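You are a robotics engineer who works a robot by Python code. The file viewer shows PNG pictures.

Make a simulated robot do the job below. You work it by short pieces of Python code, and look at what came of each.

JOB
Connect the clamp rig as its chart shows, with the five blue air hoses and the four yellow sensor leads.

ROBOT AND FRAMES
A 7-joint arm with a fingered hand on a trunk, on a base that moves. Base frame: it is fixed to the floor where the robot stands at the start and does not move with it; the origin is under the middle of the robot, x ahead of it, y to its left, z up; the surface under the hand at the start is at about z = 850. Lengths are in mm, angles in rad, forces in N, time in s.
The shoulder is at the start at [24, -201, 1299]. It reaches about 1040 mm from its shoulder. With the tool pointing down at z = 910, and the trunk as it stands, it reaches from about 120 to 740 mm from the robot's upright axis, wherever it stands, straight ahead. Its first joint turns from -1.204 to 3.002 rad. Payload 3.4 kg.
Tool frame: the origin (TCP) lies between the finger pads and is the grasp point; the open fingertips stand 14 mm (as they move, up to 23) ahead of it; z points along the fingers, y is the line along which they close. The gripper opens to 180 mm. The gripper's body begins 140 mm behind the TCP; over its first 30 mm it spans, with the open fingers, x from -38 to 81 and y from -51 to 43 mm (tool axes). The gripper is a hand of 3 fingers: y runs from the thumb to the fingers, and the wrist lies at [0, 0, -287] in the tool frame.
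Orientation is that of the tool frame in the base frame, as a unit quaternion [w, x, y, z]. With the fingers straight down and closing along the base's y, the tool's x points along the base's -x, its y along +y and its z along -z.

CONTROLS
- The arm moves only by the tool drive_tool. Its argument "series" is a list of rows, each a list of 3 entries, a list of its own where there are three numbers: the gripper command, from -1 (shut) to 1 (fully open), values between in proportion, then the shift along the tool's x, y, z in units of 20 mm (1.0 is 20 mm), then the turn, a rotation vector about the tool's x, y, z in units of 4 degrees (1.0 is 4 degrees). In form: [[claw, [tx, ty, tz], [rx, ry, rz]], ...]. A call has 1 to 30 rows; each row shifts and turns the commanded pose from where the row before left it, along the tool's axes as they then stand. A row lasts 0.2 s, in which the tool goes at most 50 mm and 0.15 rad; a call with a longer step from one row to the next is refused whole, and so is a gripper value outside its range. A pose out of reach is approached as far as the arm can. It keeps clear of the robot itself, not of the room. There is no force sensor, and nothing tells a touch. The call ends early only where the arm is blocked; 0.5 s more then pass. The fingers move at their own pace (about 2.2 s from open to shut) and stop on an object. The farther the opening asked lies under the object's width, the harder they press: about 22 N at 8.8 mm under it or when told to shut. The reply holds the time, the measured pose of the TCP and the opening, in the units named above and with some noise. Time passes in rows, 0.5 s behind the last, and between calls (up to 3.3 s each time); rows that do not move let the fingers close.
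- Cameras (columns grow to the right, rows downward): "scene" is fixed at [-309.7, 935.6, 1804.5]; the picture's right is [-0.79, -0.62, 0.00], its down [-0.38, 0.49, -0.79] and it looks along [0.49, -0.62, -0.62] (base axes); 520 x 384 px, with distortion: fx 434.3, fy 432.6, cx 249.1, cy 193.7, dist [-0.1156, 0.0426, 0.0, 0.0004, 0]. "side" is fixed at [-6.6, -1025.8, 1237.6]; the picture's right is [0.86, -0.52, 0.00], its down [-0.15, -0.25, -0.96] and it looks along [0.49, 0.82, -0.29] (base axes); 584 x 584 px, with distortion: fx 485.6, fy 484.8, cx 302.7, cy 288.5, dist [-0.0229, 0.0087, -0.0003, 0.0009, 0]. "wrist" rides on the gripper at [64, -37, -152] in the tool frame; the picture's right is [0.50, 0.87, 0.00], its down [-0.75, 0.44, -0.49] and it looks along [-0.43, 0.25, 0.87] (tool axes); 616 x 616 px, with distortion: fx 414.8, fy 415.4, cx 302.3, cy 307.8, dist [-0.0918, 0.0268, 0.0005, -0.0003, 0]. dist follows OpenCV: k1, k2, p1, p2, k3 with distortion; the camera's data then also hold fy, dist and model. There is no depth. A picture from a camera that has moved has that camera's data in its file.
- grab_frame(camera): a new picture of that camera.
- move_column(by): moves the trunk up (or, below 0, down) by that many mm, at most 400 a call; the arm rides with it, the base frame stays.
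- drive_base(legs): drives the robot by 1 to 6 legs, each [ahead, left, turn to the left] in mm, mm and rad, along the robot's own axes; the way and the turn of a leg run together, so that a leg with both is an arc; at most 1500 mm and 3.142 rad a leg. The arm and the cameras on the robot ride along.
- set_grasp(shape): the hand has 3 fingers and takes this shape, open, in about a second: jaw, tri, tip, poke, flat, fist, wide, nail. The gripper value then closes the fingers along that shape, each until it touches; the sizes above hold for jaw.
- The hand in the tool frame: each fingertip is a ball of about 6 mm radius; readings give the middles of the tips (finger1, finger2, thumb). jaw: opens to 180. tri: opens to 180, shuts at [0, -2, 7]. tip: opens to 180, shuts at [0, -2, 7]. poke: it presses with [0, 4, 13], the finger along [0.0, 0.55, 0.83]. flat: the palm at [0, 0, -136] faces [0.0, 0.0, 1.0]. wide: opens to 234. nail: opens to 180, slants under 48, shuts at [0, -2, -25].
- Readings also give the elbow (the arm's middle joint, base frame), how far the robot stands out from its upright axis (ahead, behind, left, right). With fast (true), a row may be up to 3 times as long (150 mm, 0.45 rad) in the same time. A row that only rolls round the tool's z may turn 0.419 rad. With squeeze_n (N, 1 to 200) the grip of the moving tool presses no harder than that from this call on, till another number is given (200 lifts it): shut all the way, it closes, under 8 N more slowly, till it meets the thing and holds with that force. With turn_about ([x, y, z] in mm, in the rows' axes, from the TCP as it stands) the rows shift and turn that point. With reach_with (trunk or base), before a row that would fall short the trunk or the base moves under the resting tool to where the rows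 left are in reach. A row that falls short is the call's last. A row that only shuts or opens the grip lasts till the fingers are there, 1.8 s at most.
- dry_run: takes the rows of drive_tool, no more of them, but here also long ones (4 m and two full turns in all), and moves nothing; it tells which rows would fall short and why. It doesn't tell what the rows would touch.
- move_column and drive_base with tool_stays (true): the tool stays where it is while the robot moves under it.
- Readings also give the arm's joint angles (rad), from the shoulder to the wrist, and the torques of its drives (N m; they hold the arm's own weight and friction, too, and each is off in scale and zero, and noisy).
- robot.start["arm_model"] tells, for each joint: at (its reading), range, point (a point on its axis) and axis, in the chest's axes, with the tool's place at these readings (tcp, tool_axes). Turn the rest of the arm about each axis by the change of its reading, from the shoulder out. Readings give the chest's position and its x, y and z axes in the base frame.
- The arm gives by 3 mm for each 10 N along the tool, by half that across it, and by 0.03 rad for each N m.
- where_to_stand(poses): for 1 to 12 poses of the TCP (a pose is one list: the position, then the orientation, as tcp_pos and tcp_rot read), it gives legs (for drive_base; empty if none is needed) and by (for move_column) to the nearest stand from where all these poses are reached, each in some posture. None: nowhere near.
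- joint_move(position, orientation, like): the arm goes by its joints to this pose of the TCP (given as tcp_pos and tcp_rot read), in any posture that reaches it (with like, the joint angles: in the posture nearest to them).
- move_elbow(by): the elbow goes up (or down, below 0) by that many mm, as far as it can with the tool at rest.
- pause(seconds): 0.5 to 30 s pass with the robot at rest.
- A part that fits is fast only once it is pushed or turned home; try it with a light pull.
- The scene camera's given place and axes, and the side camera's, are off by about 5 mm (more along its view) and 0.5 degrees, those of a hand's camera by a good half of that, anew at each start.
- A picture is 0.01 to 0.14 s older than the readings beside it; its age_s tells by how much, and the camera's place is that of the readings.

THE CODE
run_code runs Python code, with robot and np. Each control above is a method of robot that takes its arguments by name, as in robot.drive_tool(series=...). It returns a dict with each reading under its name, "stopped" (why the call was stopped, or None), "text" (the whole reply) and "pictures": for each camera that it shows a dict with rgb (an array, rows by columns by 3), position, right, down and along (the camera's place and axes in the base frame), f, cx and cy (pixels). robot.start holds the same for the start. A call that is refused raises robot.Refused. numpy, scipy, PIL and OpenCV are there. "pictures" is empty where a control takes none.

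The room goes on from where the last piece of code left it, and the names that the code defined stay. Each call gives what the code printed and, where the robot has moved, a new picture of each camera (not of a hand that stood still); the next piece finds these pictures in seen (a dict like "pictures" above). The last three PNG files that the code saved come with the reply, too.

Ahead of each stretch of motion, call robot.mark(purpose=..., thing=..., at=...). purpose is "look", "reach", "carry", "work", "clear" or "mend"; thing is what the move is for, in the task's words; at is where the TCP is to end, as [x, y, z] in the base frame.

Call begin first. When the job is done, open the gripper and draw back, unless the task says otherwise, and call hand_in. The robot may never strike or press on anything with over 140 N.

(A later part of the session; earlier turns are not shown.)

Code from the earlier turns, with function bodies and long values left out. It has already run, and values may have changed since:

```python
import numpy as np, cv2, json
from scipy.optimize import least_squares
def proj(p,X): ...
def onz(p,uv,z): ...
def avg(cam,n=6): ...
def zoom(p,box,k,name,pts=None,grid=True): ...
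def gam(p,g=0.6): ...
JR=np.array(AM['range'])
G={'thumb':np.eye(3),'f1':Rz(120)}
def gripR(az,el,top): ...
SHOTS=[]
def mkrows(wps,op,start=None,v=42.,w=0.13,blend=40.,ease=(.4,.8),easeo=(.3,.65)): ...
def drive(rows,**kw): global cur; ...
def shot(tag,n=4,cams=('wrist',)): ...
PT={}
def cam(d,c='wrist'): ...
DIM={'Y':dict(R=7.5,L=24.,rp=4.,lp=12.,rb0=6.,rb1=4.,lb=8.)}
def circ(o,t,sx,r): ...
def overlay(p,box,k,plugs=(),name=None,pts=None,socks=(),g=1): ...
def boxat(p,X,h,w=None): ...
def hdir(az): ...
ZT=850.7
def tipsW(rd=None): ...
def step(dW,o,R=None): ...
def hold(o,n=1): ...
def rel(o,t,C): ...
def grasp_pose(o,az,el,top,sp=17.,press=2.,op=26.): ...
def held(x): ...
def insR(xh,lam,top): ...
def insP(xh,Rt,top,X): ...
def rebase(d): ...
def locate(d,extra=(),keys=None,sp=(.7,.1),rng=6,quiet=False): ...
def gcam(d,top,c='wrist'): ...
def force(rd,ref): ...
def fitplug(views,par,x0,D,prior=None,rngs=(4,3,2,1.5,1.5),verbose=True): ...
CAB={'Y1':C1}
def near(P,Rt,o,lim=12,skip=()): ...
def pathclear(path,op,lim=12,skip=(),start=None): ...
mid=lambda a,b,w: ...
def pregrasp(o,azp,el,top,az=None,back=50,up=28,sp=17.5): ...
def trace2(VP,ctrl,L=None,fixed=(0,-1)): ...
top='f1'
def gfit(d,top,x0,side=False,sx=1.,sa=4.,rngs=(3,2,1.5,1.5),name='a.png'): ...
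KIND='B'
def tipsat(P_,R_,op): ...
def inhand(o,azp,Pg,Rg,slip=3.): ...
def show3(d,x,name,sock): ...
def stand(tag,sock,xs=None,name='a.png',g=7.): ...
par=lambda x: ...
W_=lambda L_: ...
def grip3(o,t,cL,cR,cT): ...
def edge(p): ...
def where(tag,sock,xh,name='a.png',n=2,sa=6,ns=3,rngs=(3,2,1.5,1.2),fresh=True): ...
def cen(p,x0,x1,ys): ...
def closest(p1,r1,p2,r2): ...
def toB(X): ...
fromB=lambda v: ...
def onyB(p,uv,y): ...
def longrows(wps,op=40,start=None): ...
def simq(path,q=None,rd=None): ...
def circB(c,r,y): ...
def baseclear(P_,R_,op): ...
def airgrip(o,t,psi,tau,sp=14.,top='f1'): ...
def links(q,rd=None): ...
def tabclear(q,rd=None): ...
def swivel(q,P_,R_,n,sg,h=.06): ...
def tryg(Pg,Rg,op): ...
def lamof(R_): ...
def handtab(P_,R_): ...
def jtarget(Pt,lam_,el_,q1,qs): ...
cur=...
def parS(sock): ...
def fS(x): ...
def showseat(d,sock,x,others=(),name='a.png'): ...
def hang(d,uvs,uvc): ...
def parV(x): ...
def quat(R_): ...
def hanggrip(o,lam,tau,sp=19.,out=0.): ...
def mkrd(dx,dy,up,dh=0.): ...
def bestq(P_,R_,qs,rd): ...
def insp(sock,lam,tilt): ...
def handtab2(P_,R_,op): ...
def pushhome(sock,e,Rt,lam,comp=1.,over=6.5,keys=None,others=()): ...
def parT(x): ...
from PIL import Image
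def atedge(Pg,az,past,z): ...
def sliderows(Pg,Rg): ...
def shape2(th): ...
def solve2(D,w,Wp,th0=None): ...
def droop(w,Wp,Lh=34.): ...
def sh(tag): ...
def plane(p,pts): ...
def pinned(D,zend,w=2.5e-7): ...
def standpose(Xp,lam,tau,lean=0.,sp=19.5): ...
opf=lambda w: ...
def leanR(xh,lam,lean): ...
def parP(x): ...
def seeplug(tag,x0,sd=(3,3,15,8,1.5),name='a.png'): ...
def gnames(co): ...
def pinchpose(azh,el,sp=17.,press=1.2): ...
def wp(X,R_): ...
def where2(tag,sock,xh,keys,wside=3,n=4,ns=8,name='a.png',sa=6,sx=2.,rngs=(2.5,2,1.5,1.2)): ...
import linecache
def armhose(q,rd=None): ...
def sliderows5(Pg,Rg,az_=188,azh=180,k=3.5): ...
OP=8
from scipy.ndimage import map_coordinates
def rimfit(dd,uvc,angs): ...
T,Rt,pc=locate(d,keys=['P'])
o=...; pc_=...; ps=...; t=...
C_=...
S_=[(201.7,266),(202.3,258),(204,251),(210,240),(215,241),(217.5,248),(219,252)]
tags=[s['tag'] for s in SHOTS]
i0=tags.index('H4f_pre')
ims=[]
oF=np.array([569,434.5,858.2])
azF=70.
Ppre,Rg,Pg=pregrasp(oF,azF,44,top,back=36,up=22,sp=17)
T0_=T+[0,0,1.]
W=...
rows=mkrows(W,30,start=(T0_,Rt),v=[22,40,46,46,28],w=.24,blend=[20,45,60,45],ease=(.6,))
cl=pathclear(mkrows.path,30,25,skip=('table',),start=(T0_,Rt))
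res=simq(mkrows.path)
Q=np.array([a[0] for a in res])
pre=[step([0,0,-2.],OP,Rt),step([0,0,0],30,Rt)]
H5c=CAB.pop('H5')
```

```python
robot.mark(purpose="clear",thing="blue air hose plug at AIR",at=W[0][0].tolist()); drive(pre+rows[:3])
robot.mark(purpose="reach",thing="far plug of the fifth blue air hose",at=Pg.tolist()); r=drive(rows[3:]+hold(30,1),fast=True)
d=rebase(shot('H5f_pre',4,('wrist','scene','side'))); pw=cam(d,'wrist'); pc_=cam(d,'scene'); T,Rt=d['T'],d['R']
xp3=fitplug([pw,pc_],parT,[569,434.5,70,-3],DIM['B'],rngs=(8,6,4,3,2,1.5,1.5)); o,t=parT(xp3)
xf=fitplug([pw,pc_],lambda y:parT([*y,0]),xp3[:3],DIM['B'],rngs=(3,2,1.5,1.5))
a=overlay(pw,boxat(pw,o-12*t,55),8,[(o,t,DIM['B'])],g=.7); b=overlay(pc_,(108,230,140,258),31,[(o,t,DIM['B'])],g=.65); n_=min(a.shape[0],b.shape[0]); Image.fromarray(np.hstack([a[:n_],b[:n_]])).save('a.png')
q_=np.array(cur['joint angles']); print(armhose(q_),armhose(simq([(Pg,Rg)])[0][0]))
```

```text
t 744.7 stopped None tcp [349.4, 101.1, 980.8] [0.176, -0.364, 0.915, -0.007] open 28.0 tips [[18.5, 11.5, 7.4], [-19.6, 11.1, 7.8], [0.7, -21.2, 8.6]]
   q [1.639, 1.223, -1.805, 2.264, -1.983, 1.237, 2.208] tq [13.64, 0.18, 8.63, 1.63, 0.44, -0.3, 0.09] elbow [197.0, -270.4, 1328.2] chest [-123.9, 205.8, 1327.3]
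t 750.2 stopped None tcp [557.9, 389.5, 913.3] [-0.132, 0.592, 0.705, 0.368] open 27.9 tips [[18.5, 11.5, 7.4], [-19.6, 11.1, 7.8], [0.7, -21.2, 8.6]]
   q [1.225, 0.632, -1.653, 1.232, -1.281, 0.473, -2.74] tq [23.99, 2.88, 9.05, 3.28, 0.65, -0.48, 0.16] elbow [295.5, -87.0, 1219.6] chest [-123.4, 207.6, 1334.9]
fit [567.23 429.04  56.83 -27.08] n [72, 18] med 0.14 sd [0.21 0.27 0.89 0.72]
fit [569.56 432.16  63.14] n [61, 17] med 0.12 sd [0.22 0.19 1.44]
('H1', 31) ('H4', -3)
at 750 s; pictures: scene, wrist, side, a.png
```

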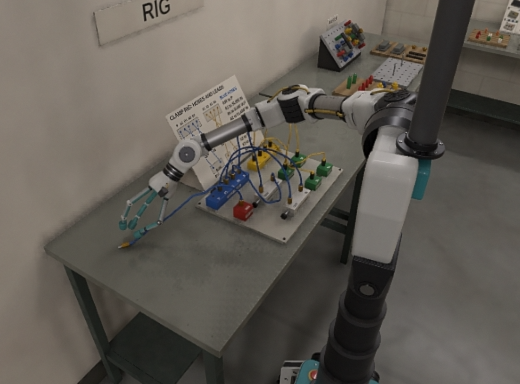

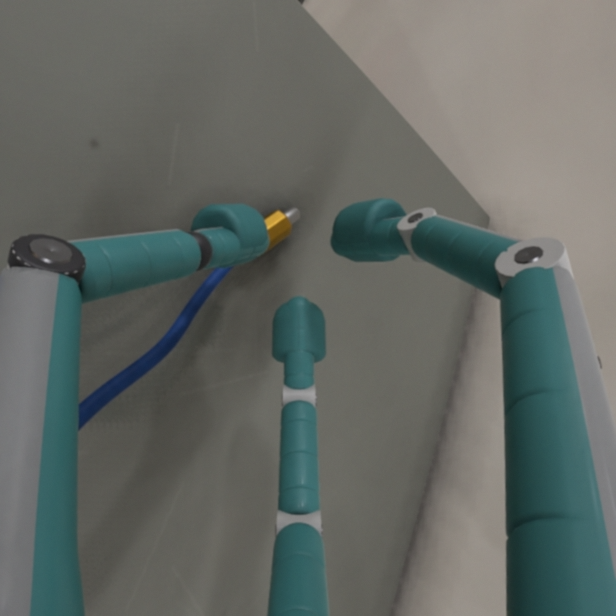

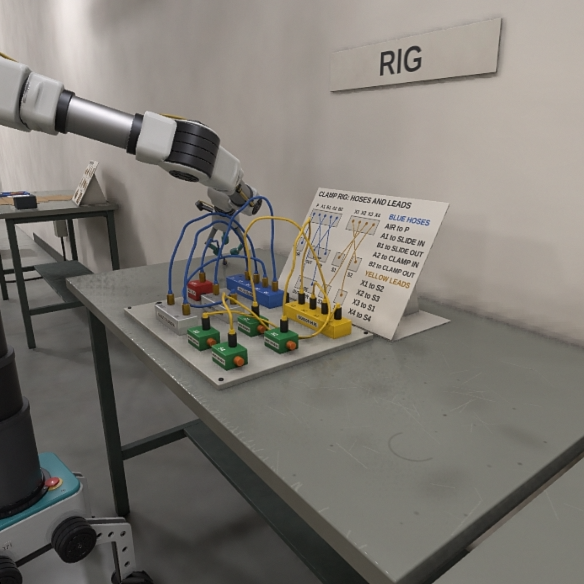

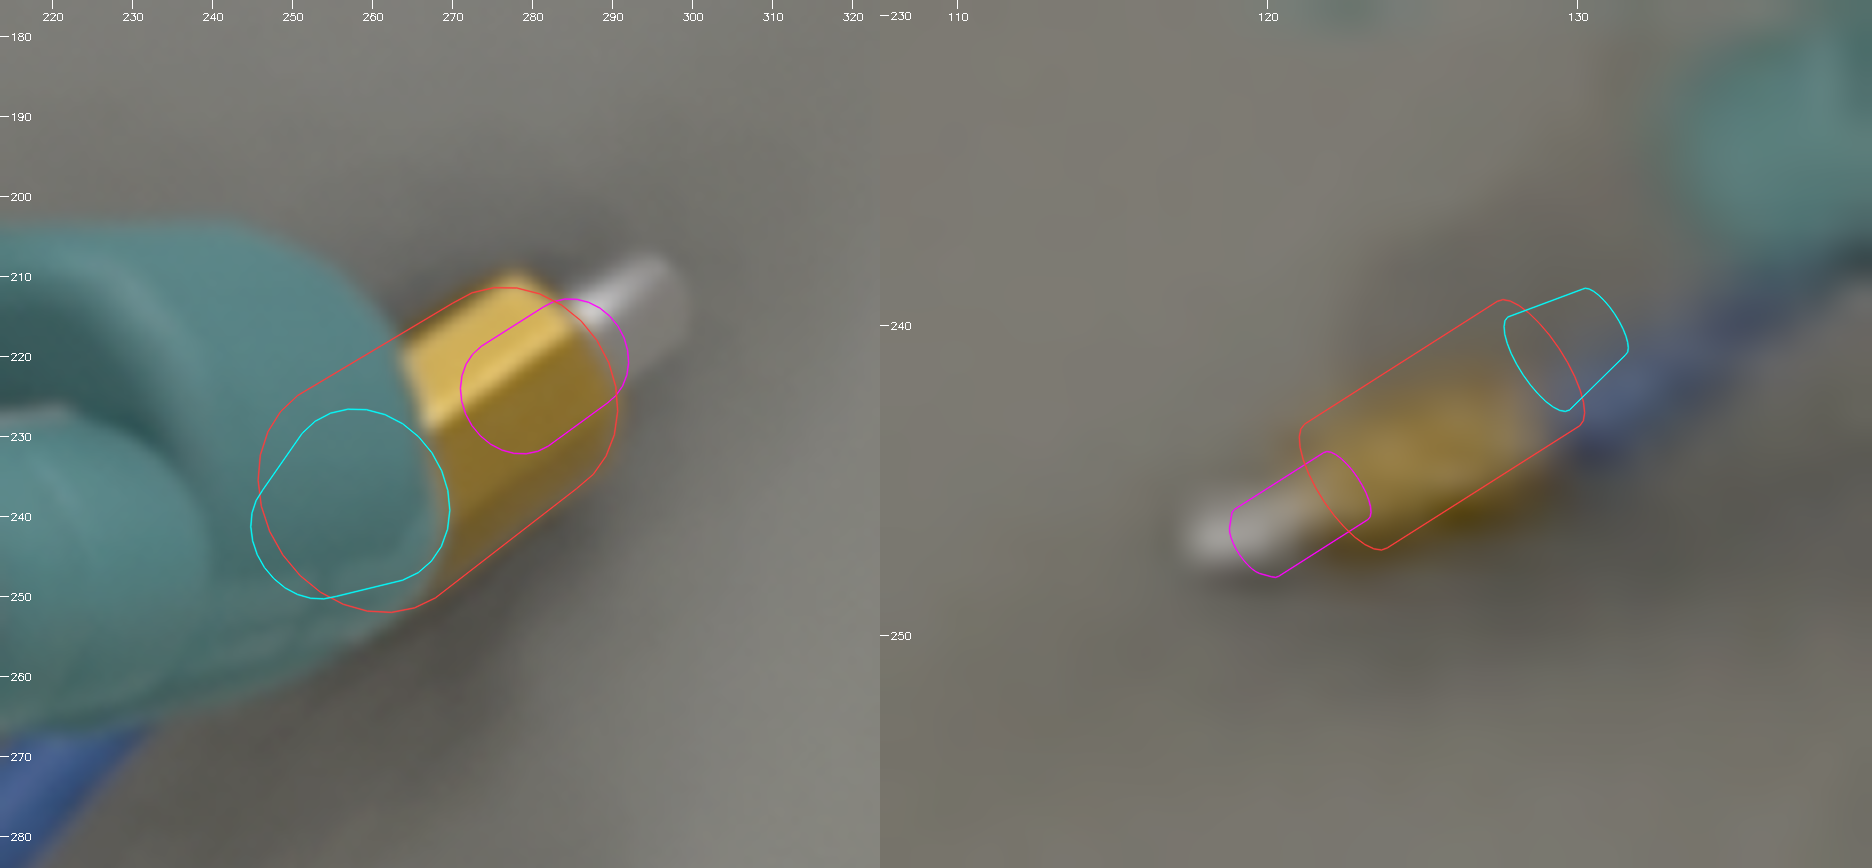

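```python
xf=fitplug([pw],lambda y:parT([*y,0]),xf,DIM['B'],rngs=(3,2,1.5,1.5)); xp4=fitplug([pw,pc_],parT,[*xf,-2],DIM['B'],rngs=(2,1.5,1.5))
o,t=parT([*xf,0]); a=overlay(pw,(240,195,320,270),10,[(o,t,DIM['B'])],g=.7); b=overlay(pc_,(112,234,138,254),37,[(o,t,DIM['B'])],g=.65); n_=min(a.shape[0],b.shape[0]); Image.fromarray(np.hstack([a[:n_],b[:n_]])).save('a.png')
ps=cam(d,'side')
Image.fromarray(np.hstack([overlay(pc_,(110,140,270,260),7,[],g=.65,pts=proj(pc_,CAB['H5'][::4])),overlay(ps,(170,190,270,310),7,[],g=.8,pts=proj(ps,CAB['H5'][::4]))])).save('b.png')
o[2]=858.2
for el in(44,46,48):
    Pg,Rg=grasp_pose(o,xf[2],el,top,sp=17,press=2.); a=simq([(Pg,Rg)])[0]; print(el,Pg.round(1),armhose(a[0]),a[0].round(2),near(Pg,Rg,26,30,skip=('table',)))
```

```text
fit [569.53 432.23  63.33] n [61] med 0.10 sd [0.22 0.19 1.42]
fit [568.73 430.97  60.45 -15.55] n [57, 18] med 0.08 sd [0.61 0.81 1.91 4.29]
44 [561.9 417.1 866.4] ('H4', 19) [ 1.21  0.54 -1.73  1.15 -1.38  0.34 -2.54] {'~H5': (12.9, 'f2d')}
46 [562.1 417.4 866.3] ('H4', 29) [ 1.23  0.52 -1.75  1.14 -1.4   0.38 -2.5 ] {'~H5': (12.9, 'f2d')}
48 [562.3 417.8 866.3] ('H4', 39) [ 1.25  0.51 -1.77  1.12 -1.41  0.42 -2.47] {'~H5': (12.8, 'f2d')}
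at 750 s; pictures: a.png, b.png
```

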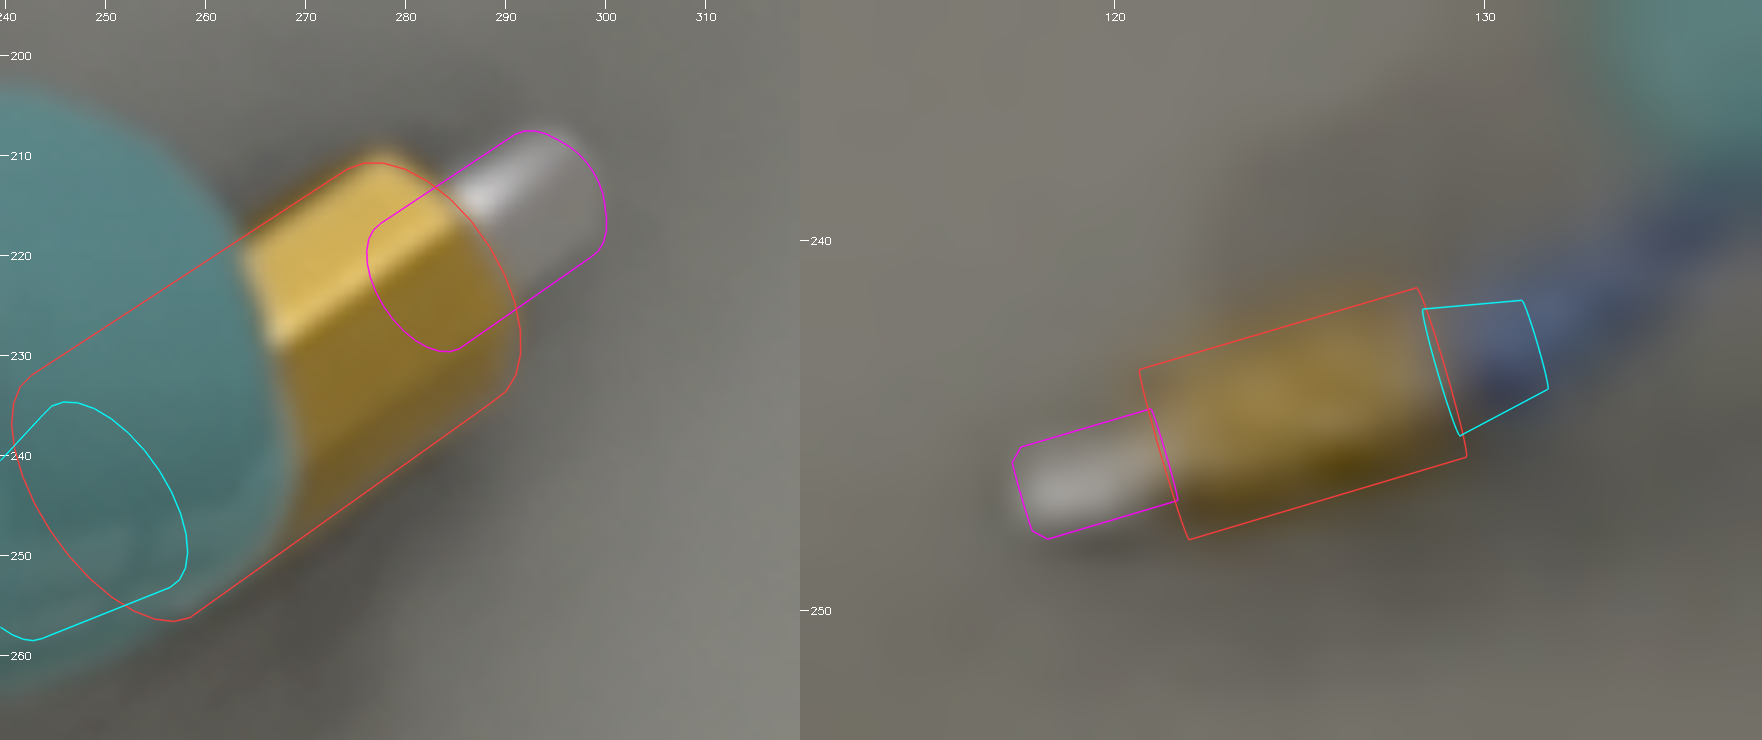

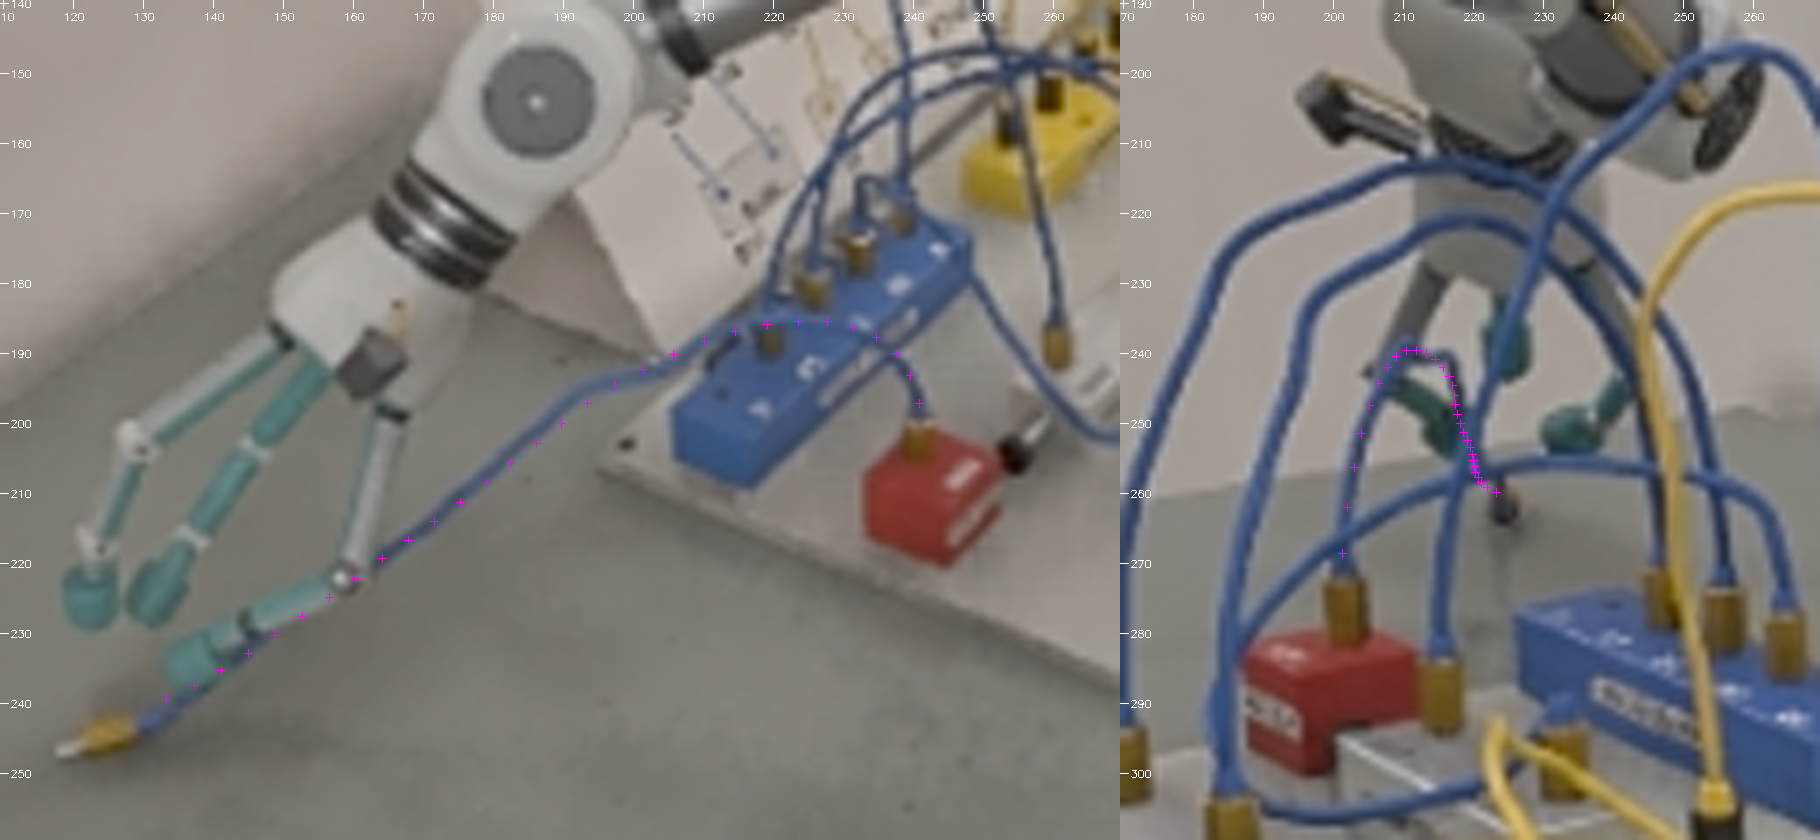

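```python
Pg,Rg=grasp_pose(o,xf[2],44,top,sp=17.3,press=1.8)
rows=mkrows([(Pg+[0,0,17]-7*hdir(xf[2]),Rg),(Pg,Rg)],26.5,start=(T,Rt),v=[16,8],w=.08,blend=10,ease=(.5,),easeo=(.35,.7)); print(len(rows),pathclear(mkrows.path,27,15,skip=('table',)))
dr=robot.dry_run(series=rows+[step([0,0,-3],27,Rg)])['text']; print(dr,Pg)
if 'every row is in reach' in dr:
    ref=dict(cur); drive(rows+hold(26.5,1))
    d=rebase(shot('H5f_down',3,('wrist',))); pw=cam(d,'wrist')
    xf2=fitplug([pw],lambda y:parT([*y,0]),xf,DIM['B'],rngs=(5,4,3,2,1.5,1.5)); o,t=parT([*xf2,0]); overlay(pw,(220,195,350,325),7,[(o,t,DIM['B'])],'a.png',g=.7)
    C=d['T']+np.array(cur['fingertips'])@d['R'].T; print(d['T'],np.c_[(C-o)@t,(C-o)@hdir(xf2[2]+90),C[:,2]-ZT],force(cur,ref))
    dd=sh('H4f_down3'); C=dd['T']+np.array(dd['rd']['fingertips'])@dd['R'].T; print('before',C[:,2]-ZT)
```

```text
7 {'~H5': (7.7, 'f2d', 3)}
every row is in reach
fingertips at the last pose, as now bent (base frame): [[571.0, 436.0, 874.0], [578.0, 407.0, 851.0], [545.0, 424.0, 851.0]] [561.81 416.86 866.6 ]
t 751.9 stopped None tcp [562.4, 418.6, 869.4] [-0.115, 0.633, 0.668, 0.375] open 25.5 tips [[16.9, 10.0, 7.9], [-16.9, 9.6, 7.7], [-0.2, -19.3, 7.3]]
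   q [1.216, 0.532, -1.738, 1.152, -1.405, 0.347, -2.503] tq [21.81, 1.76, 7.86, 1.7, 0.47, -0.28, 0.07] elbow [301.1, -52.2, 1206.7] chest [-125.1, 207.7, 1334.6]
fit [570.49 433.65  63.51] n [134] med 0.27 sd [0.16 0.11 0.47]
[562.05 417.69 870.  ] [[  1.26   0.08  27.97]
 [-19.4  -16.26   6.78]
 [-19.51  17.12   7.24]] [-3.33 -3.41  5.84]
before [29.52  6.63  8.06]
at 752 s; pictures: scene, wrist, side, a.png
```

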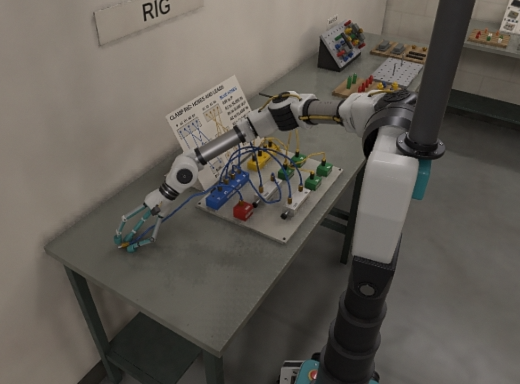

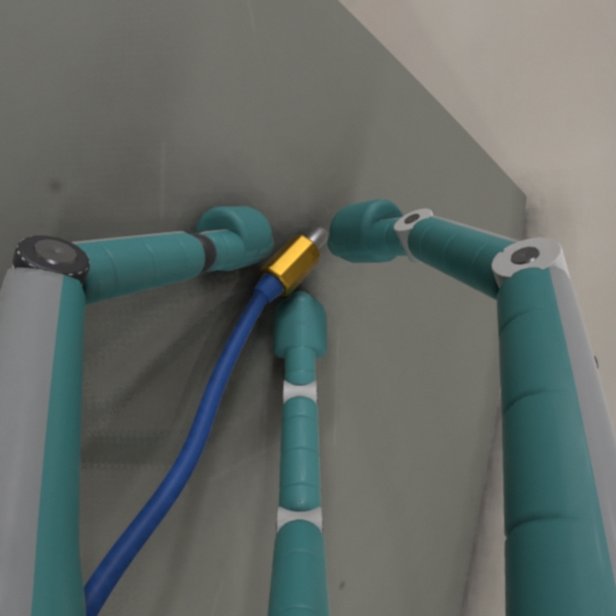

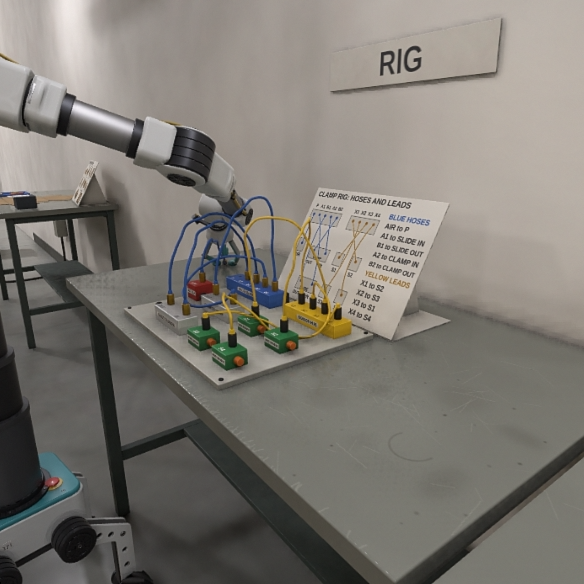

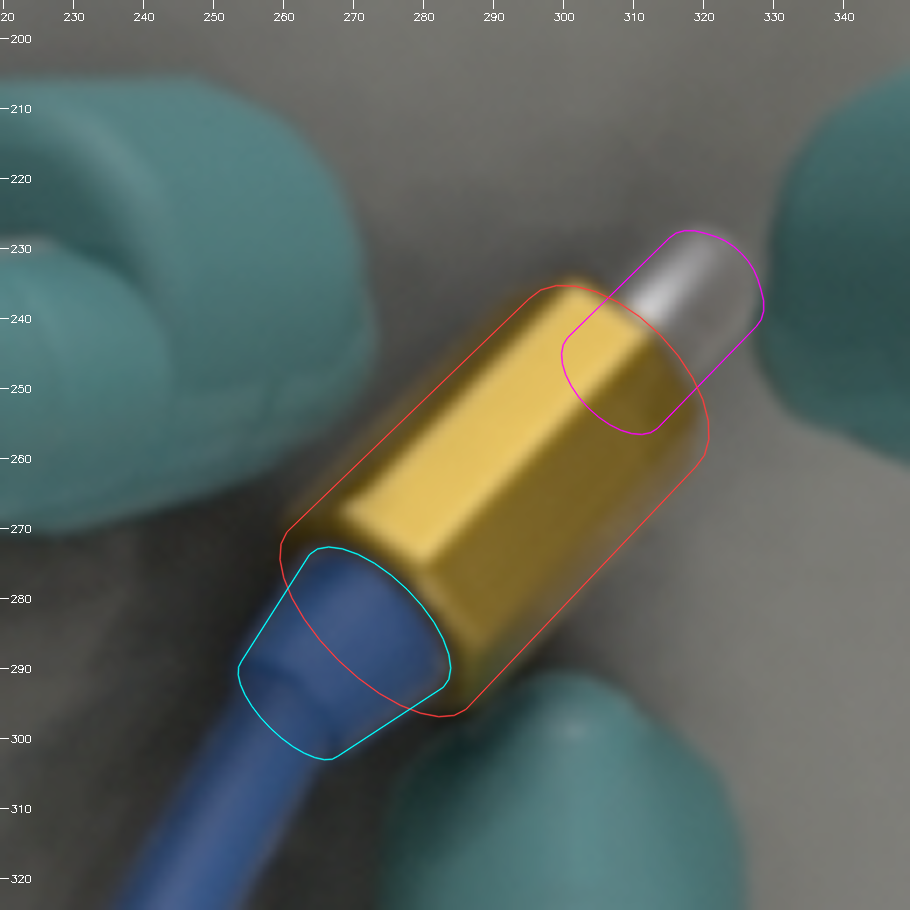

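```python
R=d['R']; OP=10; u=hdir(xf2[2]); sd=hdir(xf2[2]+90)
drive([step(u*.3-sd*.3+[0,0,-.3],21,R),step([0,0,-.5],21,R),step([0,0,-.3],OP,R)]+hold(OP,1),squeeze_n=10)
d=rebase(shot('H5f_pinch',3,('wrist','side','scene'))); print(tipsW()[:,2]-ZT,d['T'],force(cur,ref))
xh=gfit(d,'f1',[0,5.5,5.5,38,0],sa=8,rngs=(6,4,3,2,1.5,1.5))
dd=sh('H4f_pinch4'); print(dd['rd']['fingertips']); gfit(dd,'f1',[0,5.5,5.5,35,4],sa=8,rngs=(6,4,3,2,1.5,1.5),name='b.png')
```

```text
t 753.5 stopped None tcp [562.7, 418.1, 866.8] [-0.115, 0.632, 0.668, 0.375] open 17.5 tips [[6.8, 4.1, 5.0], [-9.6, 7.7, 6.5], [-0.1, -11.7, 6.4]]
   q [1.211, 0.529, -1.737, 1.147, -1.405, 0.344, -2.506] tq [21.4, 3.42, 7.19, 2.53, 0.38, 0.04, 0.08] elbow [297.9, -50.8, 1207.2] chest [-124.8, 208.0, 1334.6]
[19.    8.96  8.06] [561.67 418.7  867.43] [-0.86 -0.39  3.97]
fit [-0.04  4.14  5.33 44.88 -0.01] n [64] med 0.30 sd [0.32 0.37 0.88 2.19 0.81]
   s -8.7 side -0.7 up 8.8 dist 8.8
   s -16.4 side -11.4 up -1.7 dist 11.6
   s -17.5 side 10.1 up -1.5 dist 10.2
tip [ -0.05 -16.33  25.88]
[[7.3, 5.5, 5.6], [-11.5, 7.7, 6.4], [0.0, -11.6, 5.8]]
fit [ 0.11  4.16  4.96 33.51  8.47] n [70] med 0.34 sd [0.35 0.61 0.86 4.   1.53]
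   s -9.1 side -0.9 up 10.6 dist 10.7
   s -15.1 side -11.9 up -3.6 dist 12.4
   s -18.7 side 10.1 up -0.9 dist 10.2
tip [  4.38 -11.68  28.88]
at 754 s; pictures: scene, wrist, side, a.png, b.png
```

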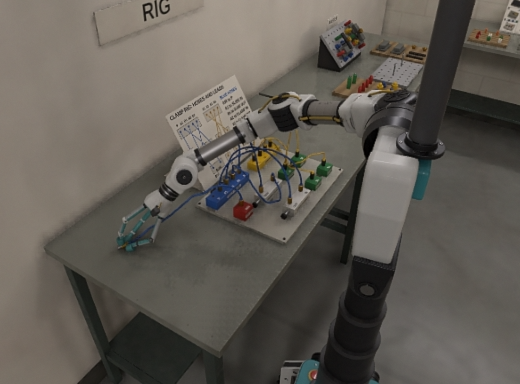

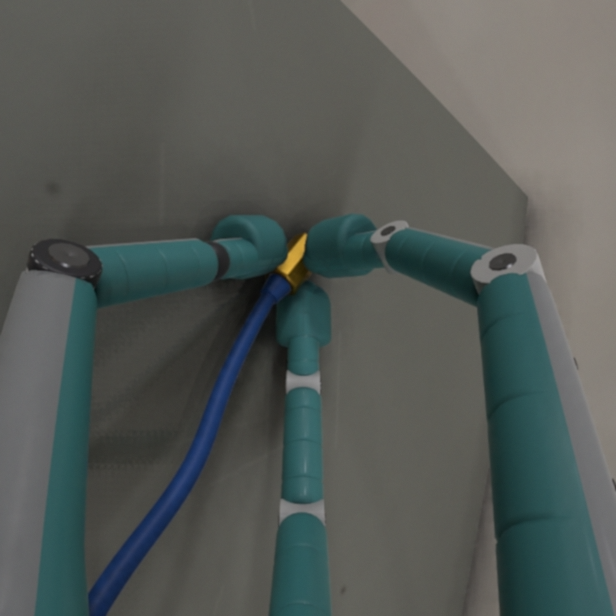

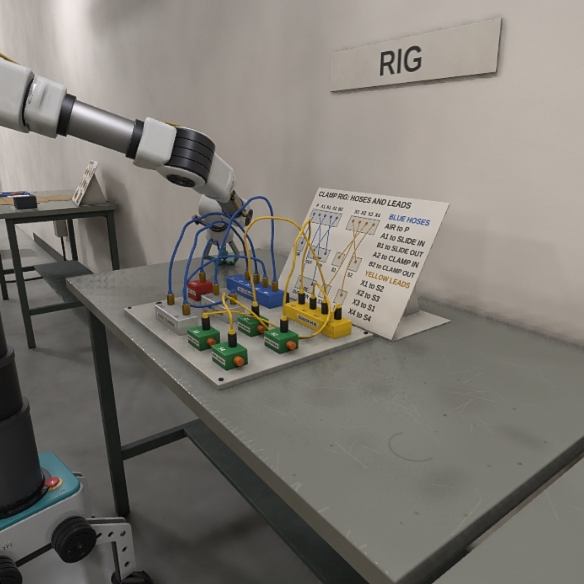

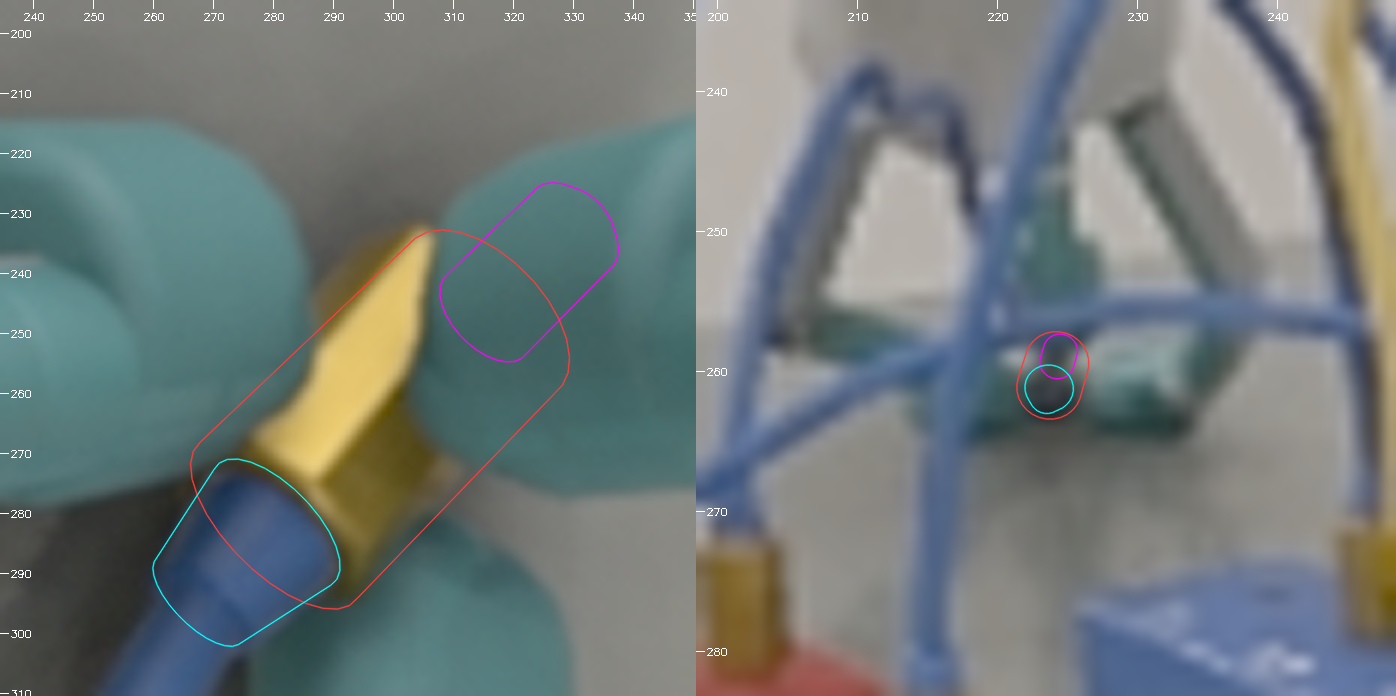

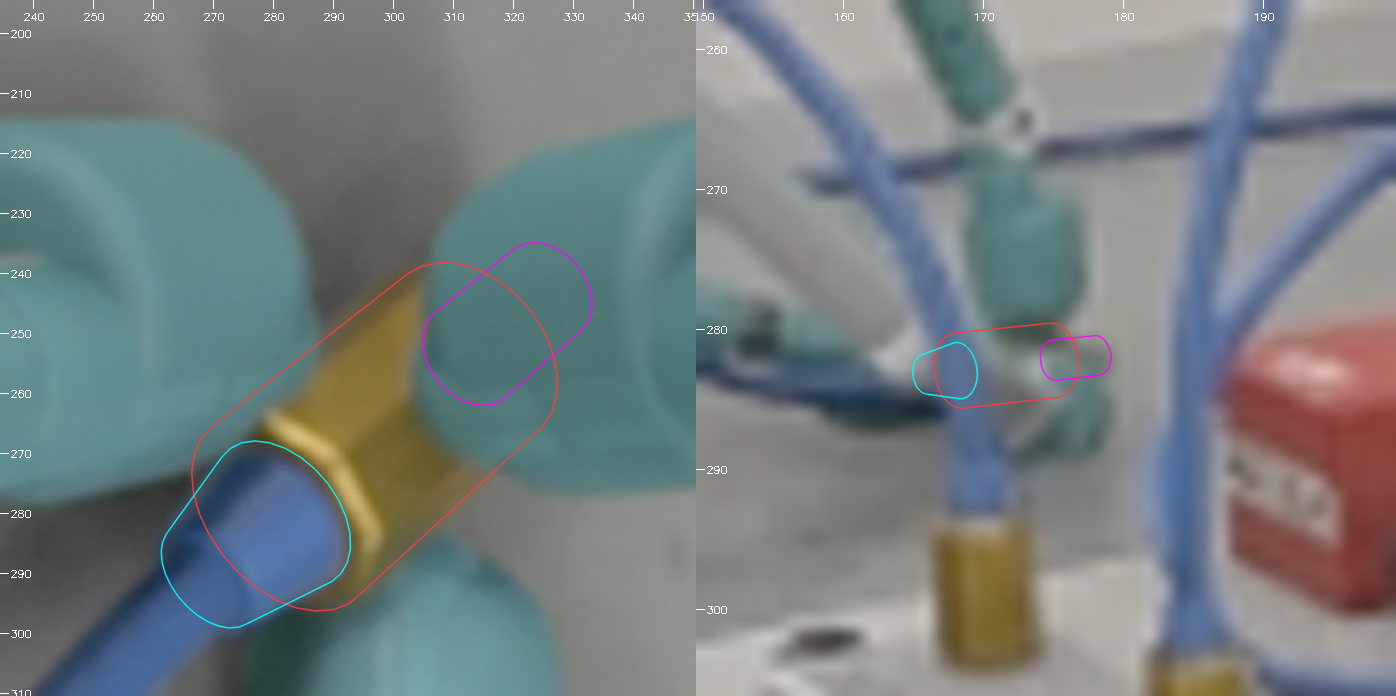

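```python
for x0 in([-1,4.5,5.5,38,-3],[-1.2,4.5,6,34,-3]):
    xh=gfit(d,'f1',x0,sa=5,rngs=(2.5,2,1.5,1.5))
T,R=d['T'],d['R']; CAB.pop('H5',None); xq=xh.copy(); xq[3]=31; xq[4]=0; Pp=PT['P']
def wp(X,R_): return insP(xq,R_,top,X),R_
for lam in(55,62,70):
    Ri=insR(xq,lam,top)
    W=[(T+[-1,-2,16],mid(R,Ri,.03)),wp((552,368,925),mid(R,Ri,.35)),wp((518,235,968),mid(R,Ri,.8)),wp(Pp+[10,35,48],Ri),wp(Pp+[0,0,17],Ri)]
    rows=mkrows(W,OP,start=(T-[0,0,2.5],R),v=[10,26,30,26,13],w=.12,blend=[8,40,40,15],ease=(.5,),easeo=(.35,.7)); print(lam,len(rows),pathclear(mkrows.path,13,25,skip=('table',)))
    res=simq(mkrows.path); Q=np.array([a[0] for a in res]); print(round(max(a[1] for a in res),1),res[-1][0].round(2),np.minimum(Q-JR[:,0],JR[:,1]-Q).min(0).round(2),min(armhose(a[0])[1] for a in res),[a[2].round().tolist() for a in res[::5]])
    print(robot.dry_run(series=rows+[step([0,0,-30],OP,Ri)])['text'][:300])
```

```text
fit [-0.52  5.42  5.09 35.75 -2.2 ] n [65] med 0.22 sd [0.31 0.26 0.84 1.24 0.57]
   s -9.3 side -1.2 up 10.9 dist 10.9
   s -15.8 side -12.0 up -0.4 dist 12.0
   s -15.9 side 9.6 up -0.9 dist 9.6
tip [ -1.63 -11.51  28.61]
fit [-0.41  5.65  5.38 34.45 -1.93] n [69] med 0.24 sd [0.31 0.26 0.84 1.26 0.55]
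   s -9.7 side -1.1 up 11.4 dist 11.5
   s -15.8 side -11.9 up 0.0 dist 11.9
   s -16.0 side 9.7 up -0.5 dist 9.7
tip [ -1.39 -10.74  29.28]
55 20 {'plugA1': (23.9, 'f2d', 19)}
0.0 [ 1.6   0.4  -2.13  0.87 -1.33  1.69 -2.38] [1.3  0.72 0.44 0.75 1.42 0.26 0.47] 22 [[301.0, -49.0, 1207.0], [326.0, -33.0, 1312.0], [331.0, 26.0, 1354.0], [332.0, 30.0, 1333.0]]
every row is in reach
fingertips at the last pose, as now bent (base frame): [[487.0, 114.0, 908.0], [491.0, 98.0, 914.0], [472.0, 110.0, 915.0]]
62 20 {}
0.0 [ 1.62  0.41 -2.14  0.94 -1.37  1.67 -2.43] [1.29 0.73 0.42 0.82 1.42 0.29 0.47] 22 [[301.0, -49.0, 1206.0], [326.0, -33.0, 1312.0], [331.0, 26.0, 1358.0], [332.0, 27.0, 1341.0]]
every row is in reach
fingertips at the last pose, as now bent (base frame): [[486.0, 115.0, 908.0], [491.0, 99.0, 914.0], [471.0, 109.0, 915.0]]
70 20 {}
0.0 [ 1.65  0.41 -2.16  1.02 -1.42  1.63 -2.49] [1.28 0.74 0.41 0.9  1.42 0.32 0.47] 22 [[301.0, -49.0, 1206.0], [326.0, -33.0, 1313.0], [331.0, 24.0, 1362.0], [331.0, 24.0, 1350.0]]
every row is in reach
fingertips at the last pose, as now bent (base frame): [[485.0, 116.0, 908.0], [492.0, 101.0, 914.0], [471.0, 107.0, 915.0]]
at 754 s; pictures: scene, wrist, side, a.png
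```

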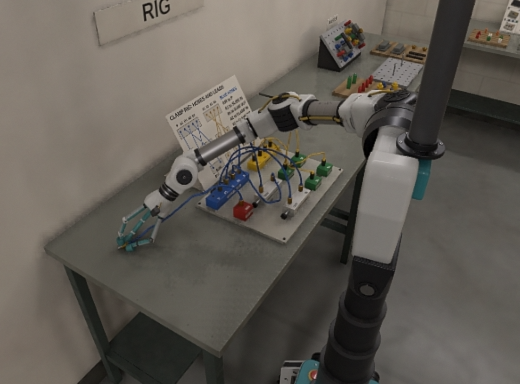

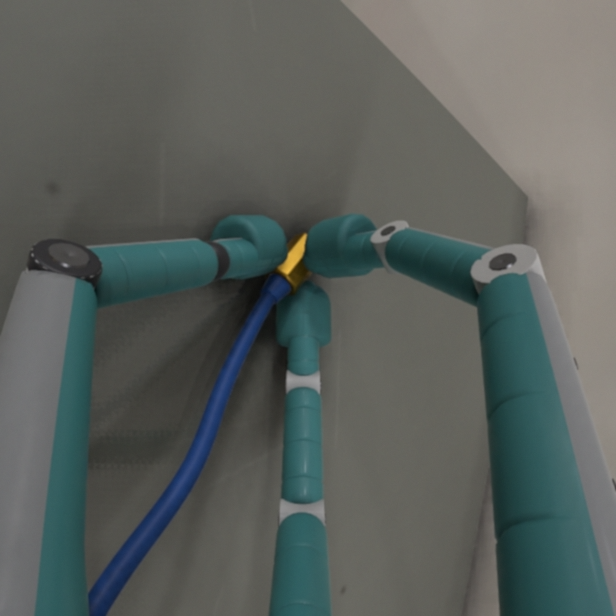

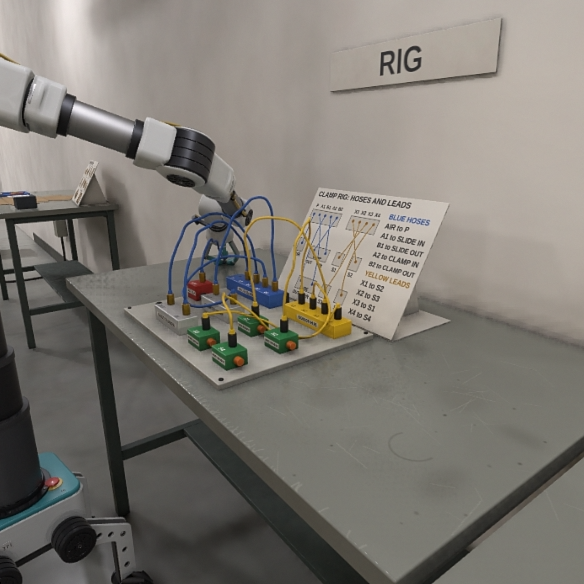

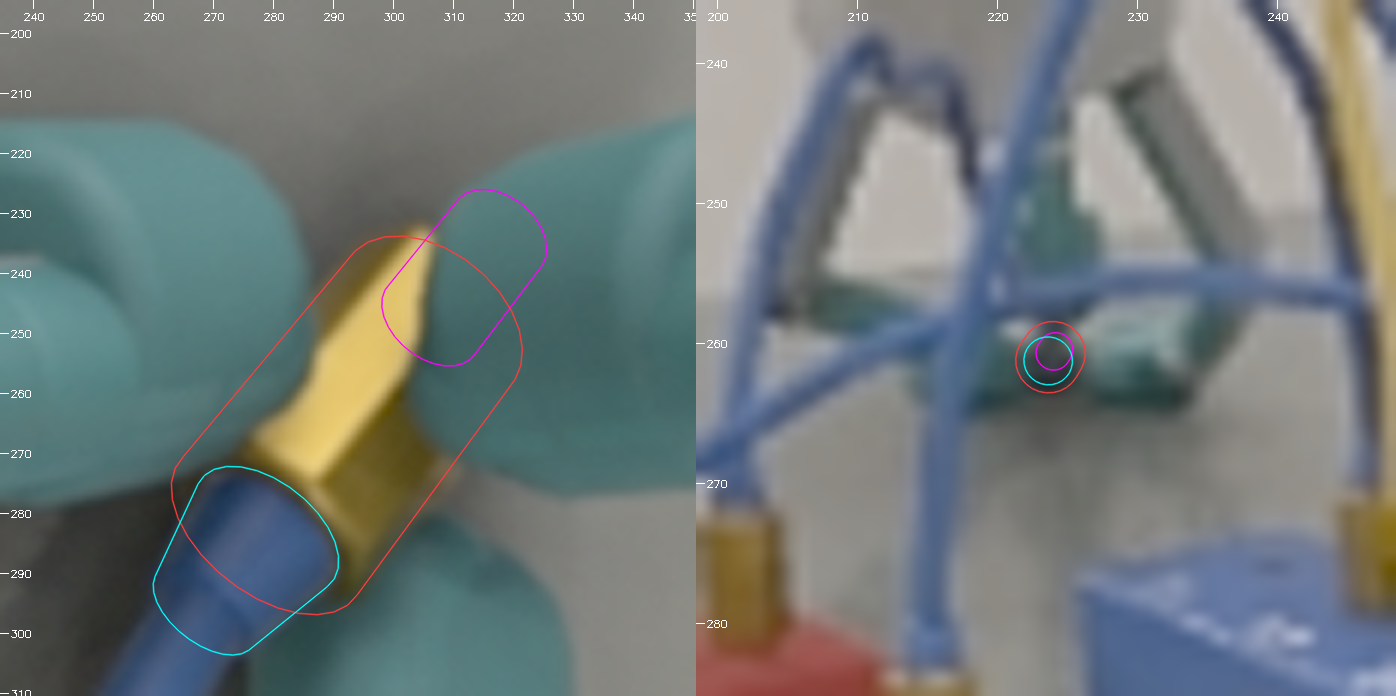

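```python
lam=58; Ri=insR(xq,lam,top)
W=[(T+[-1,-2,16],mid(R,Ri,.03)),wp((552,368,925),mid(R,Ri,.35)),wp((518,235,968),mid(R,Ri,.8)),wp(Pp+[10,35,48],Ri),wp(Pp+[0,0,18],Ri)]
rows=mkrows(W,OP,start=(T-[0,0,2.5],R),v=[10,26,30,26,13],w=.12,blend=[8,40,40,15],ease=(.5,),easeo=(.35,.7))
robot.mark(purpose="carry",thing="blue air hose plug to P",at=W[-1][0].tolist())
drive(rows+hold(OP,1))
d,T,Rt,x,e=where2('P_hover','P',xq,['P'],wside=1,n=2,ns=4,sa=7,sx=1.5,rngs=(4,3,2,1.5,1.2)); print('error',e,x)
```

```text
t 757.9 stopped None tcp [484.9, 111.4, 947.7] [0.068, 0.693, 0.669, -0.262] open 14.6 tips [[5.8, 2.5, 5.6], [-9.2, 9.2, 7.5], [-0.1, -11.7, 6.4]]
   q [1.607, 0.405, -2.101, 0.922, -1.381, 1.707, -2.372] tq [26.63, 0.93, 6.89, -1.09, 0.52, 0.34, 0.17] elbow [331.9, 0.6, 1331.4] chest [-122.2, 208.2, 1335.6]
locate [] shift [0. 0. 0.] turn [0. 0. 0.] res 
fit [ 0.29  5.68  6.25 28.94 -5.7 ] n [70, 18] med 0.18 sd [0.32 0.29 0.95 1.03 0.52]
   s -11.7 side -1.1 up 10.7 dist 10.8
   s -16.0 side -12.5 up -0.5 dist 12.5
   s -16.0 side 10.2 up 1.3 dist 10.3
tip - P [-2.9  -0.03 19.86] axis [-5.84  0.82]
error [-2.9  -0.03 19.86] [ 0.29  5.68  6.25 28.94 -5.7 ]
at 758 s; pictures: scene, wrist, side, a.png
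```

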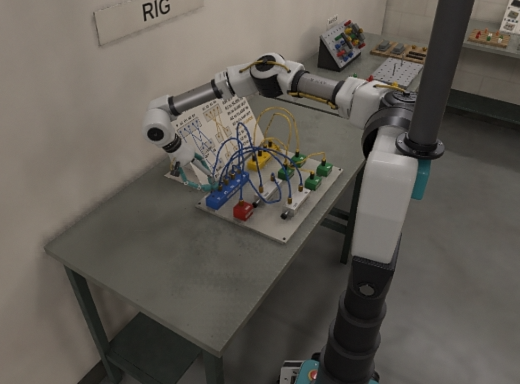

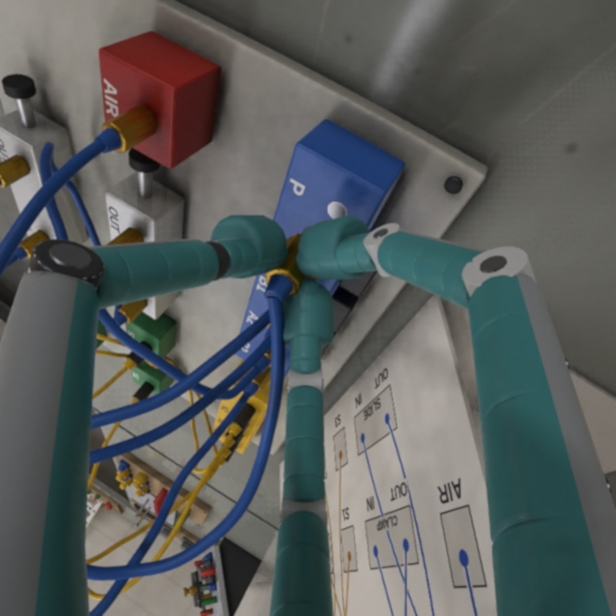

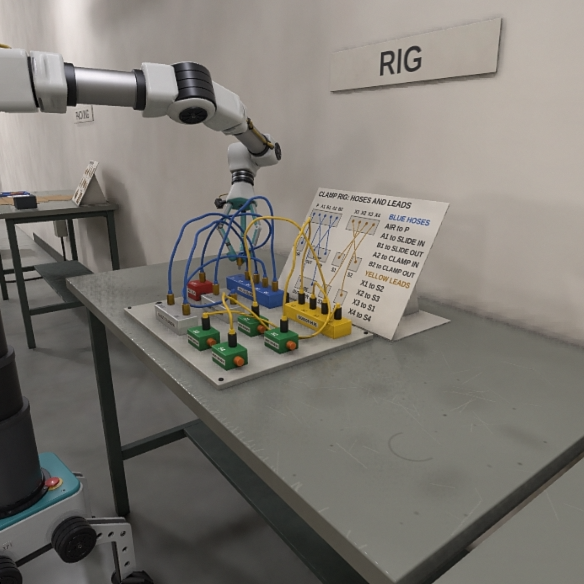

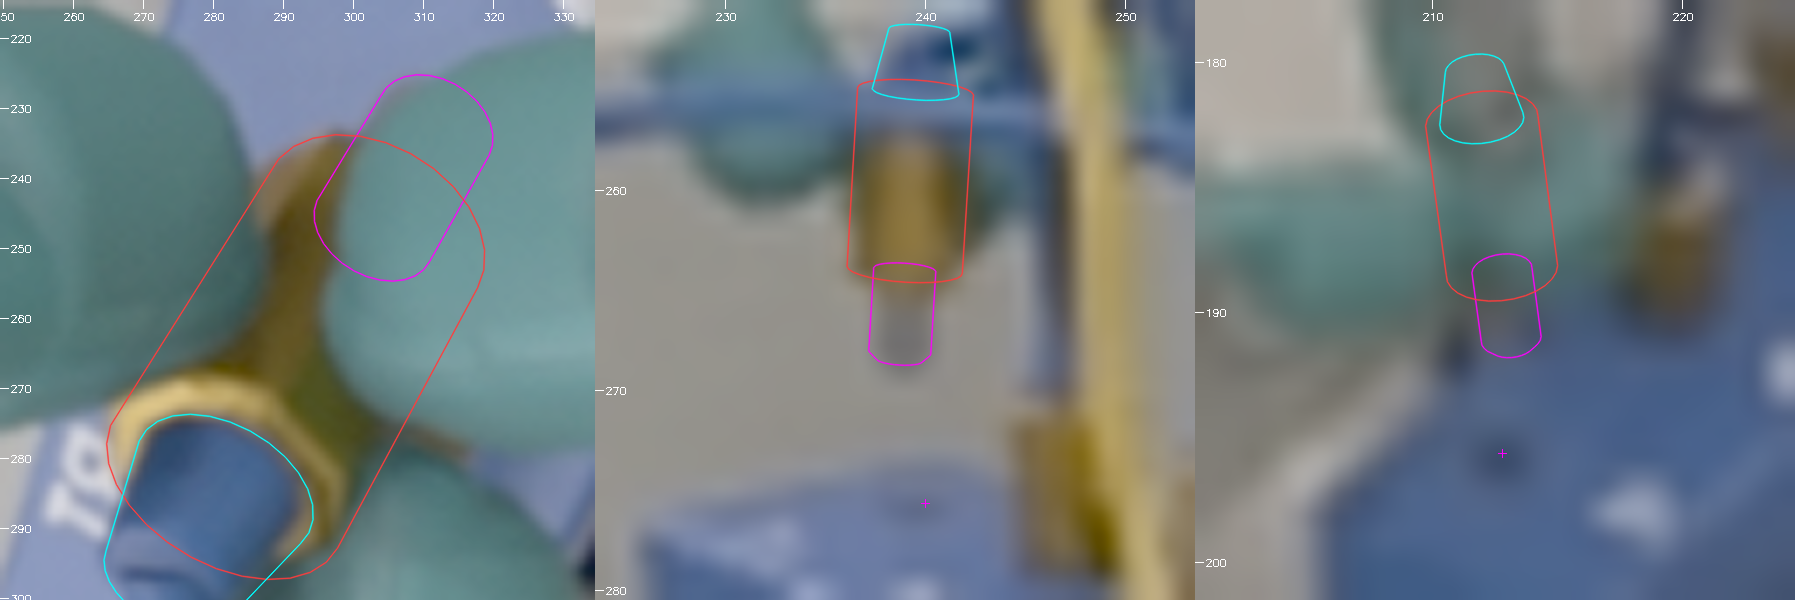

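```python
d['wrist_0']=d['wrist']; d=rebase(shot('P_hover2',6,('wrist',))); d['side']=avg('side',10)[0]; d['scene']=avg('scene',8)[0]
T,Rt,pc=locate(d,keys=[])
def rimfit2(dd,uvc,angs,ch=lambda im:im[...,2]-im[...,0]):
    im=dd['wrist']['rgb'].astype(float); red=ch(im); pts=[]
    for a in np.radians(angs):
        r=np.linspace(5,17,121); v=map_coordinates(red,[uvc[1]+r*np.sin(a),uvc[0]+r*np.cos(a)],order=1); h=(v[-15:].mean()+v[10:50].min())/2; j=np.where(v<h)[0].max(); pts.append(uvc+r[j]*np.array([np.cos(a),np.sin(a)]))
    return np.array(pts)
uv0=proj(pc,Pp)[0]; print(uv0)
pts=rimfit2(d,uv0,range(165,345,12)); P_=onz(pc,pts,Pp[2]); r=least_squares(lambda c:np.linalg.norm(P_[:,:2]-c,axis=1)-5.2,Pp[:2],loss='soft_l1',f_scale=.2); print(r.x-Pp[:2],r.fun.round(2))
Image.fromarray(zoom(gam(pc,.8),(315,190,360,230),20,None,np.vstack([pts,proj(pc,circ(Pp,np.array([0,0,1.]),0,5.2))]))).save('b.png')
T,Rt,pc=locate(d,extra=[(Pp,proj(pc,np.r_[r.x,Pp[2]])[0])],keys=[])
x0=np.array(x)
for ws in(1,3):
    V=[gcam(d,top)]+[gcam(d,top,'side')]*ws; x=fitplug(V,held,x0,DIM[KIND],prior=lambda y:np.r_[(y[0]-x0[0])/2,(y[2]-x0[2])/2,(y[3:]-x0[3:])/7],rngs=(2,1.5,1.2)); rel(*held(x),np.array(d['rd']['fingertips'])@G[top]); show3(d,x,'a.png','P')
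```

```text
locate [] shift [ 0.  0. -0.] turn [0. 0. 0.] res 
[334.87 212.81]
[0.14 1.6 ] [ 0.38  0.27  0.17 -0.   -0.1  -0.08 -0.08 -0.06  0.11  0.    0.03  0.05  0.09  0.08  0.09]
locate [] shift [-0.08 -0.88  0.78] turn [-0.05 -0.04 -0.01] res [[-0.0, 0.0]]
fit [ 0.7   6.05  7.53 28.95 -5.91] n [68, 20] med 0.14 sd [0.33 0.3  0.99 1.08 0.52]
   s -12.6 side -0.8 up 11.7 dist 11.8
   s -17.0 side -12.2 up 0.5 dist 12.2
   s -16.8 side 10.6 up 2.3 dist 10.8
tip - P [-3.23 -1.94 19.75] axis [-6.02  0.87]
fit [ 0.93  6.24  8.31 29.22 -6.11] n [67, 19, 19, 19] med 0.13 sd [0.23 0.23 0.65 1.04 0.5 ]
   s -13.1 side -0.6 up 12.3 dist 12.3
   s -17.6 side -11.9 up 1.1 dist 12.0
   s -17.3 side 10.8 up 2.8 dist 11.2
tip - P [-3.35 -2.38 19.18] axis [-6.04  1.21]
at 758 s; pictures: b.png, a.png
```

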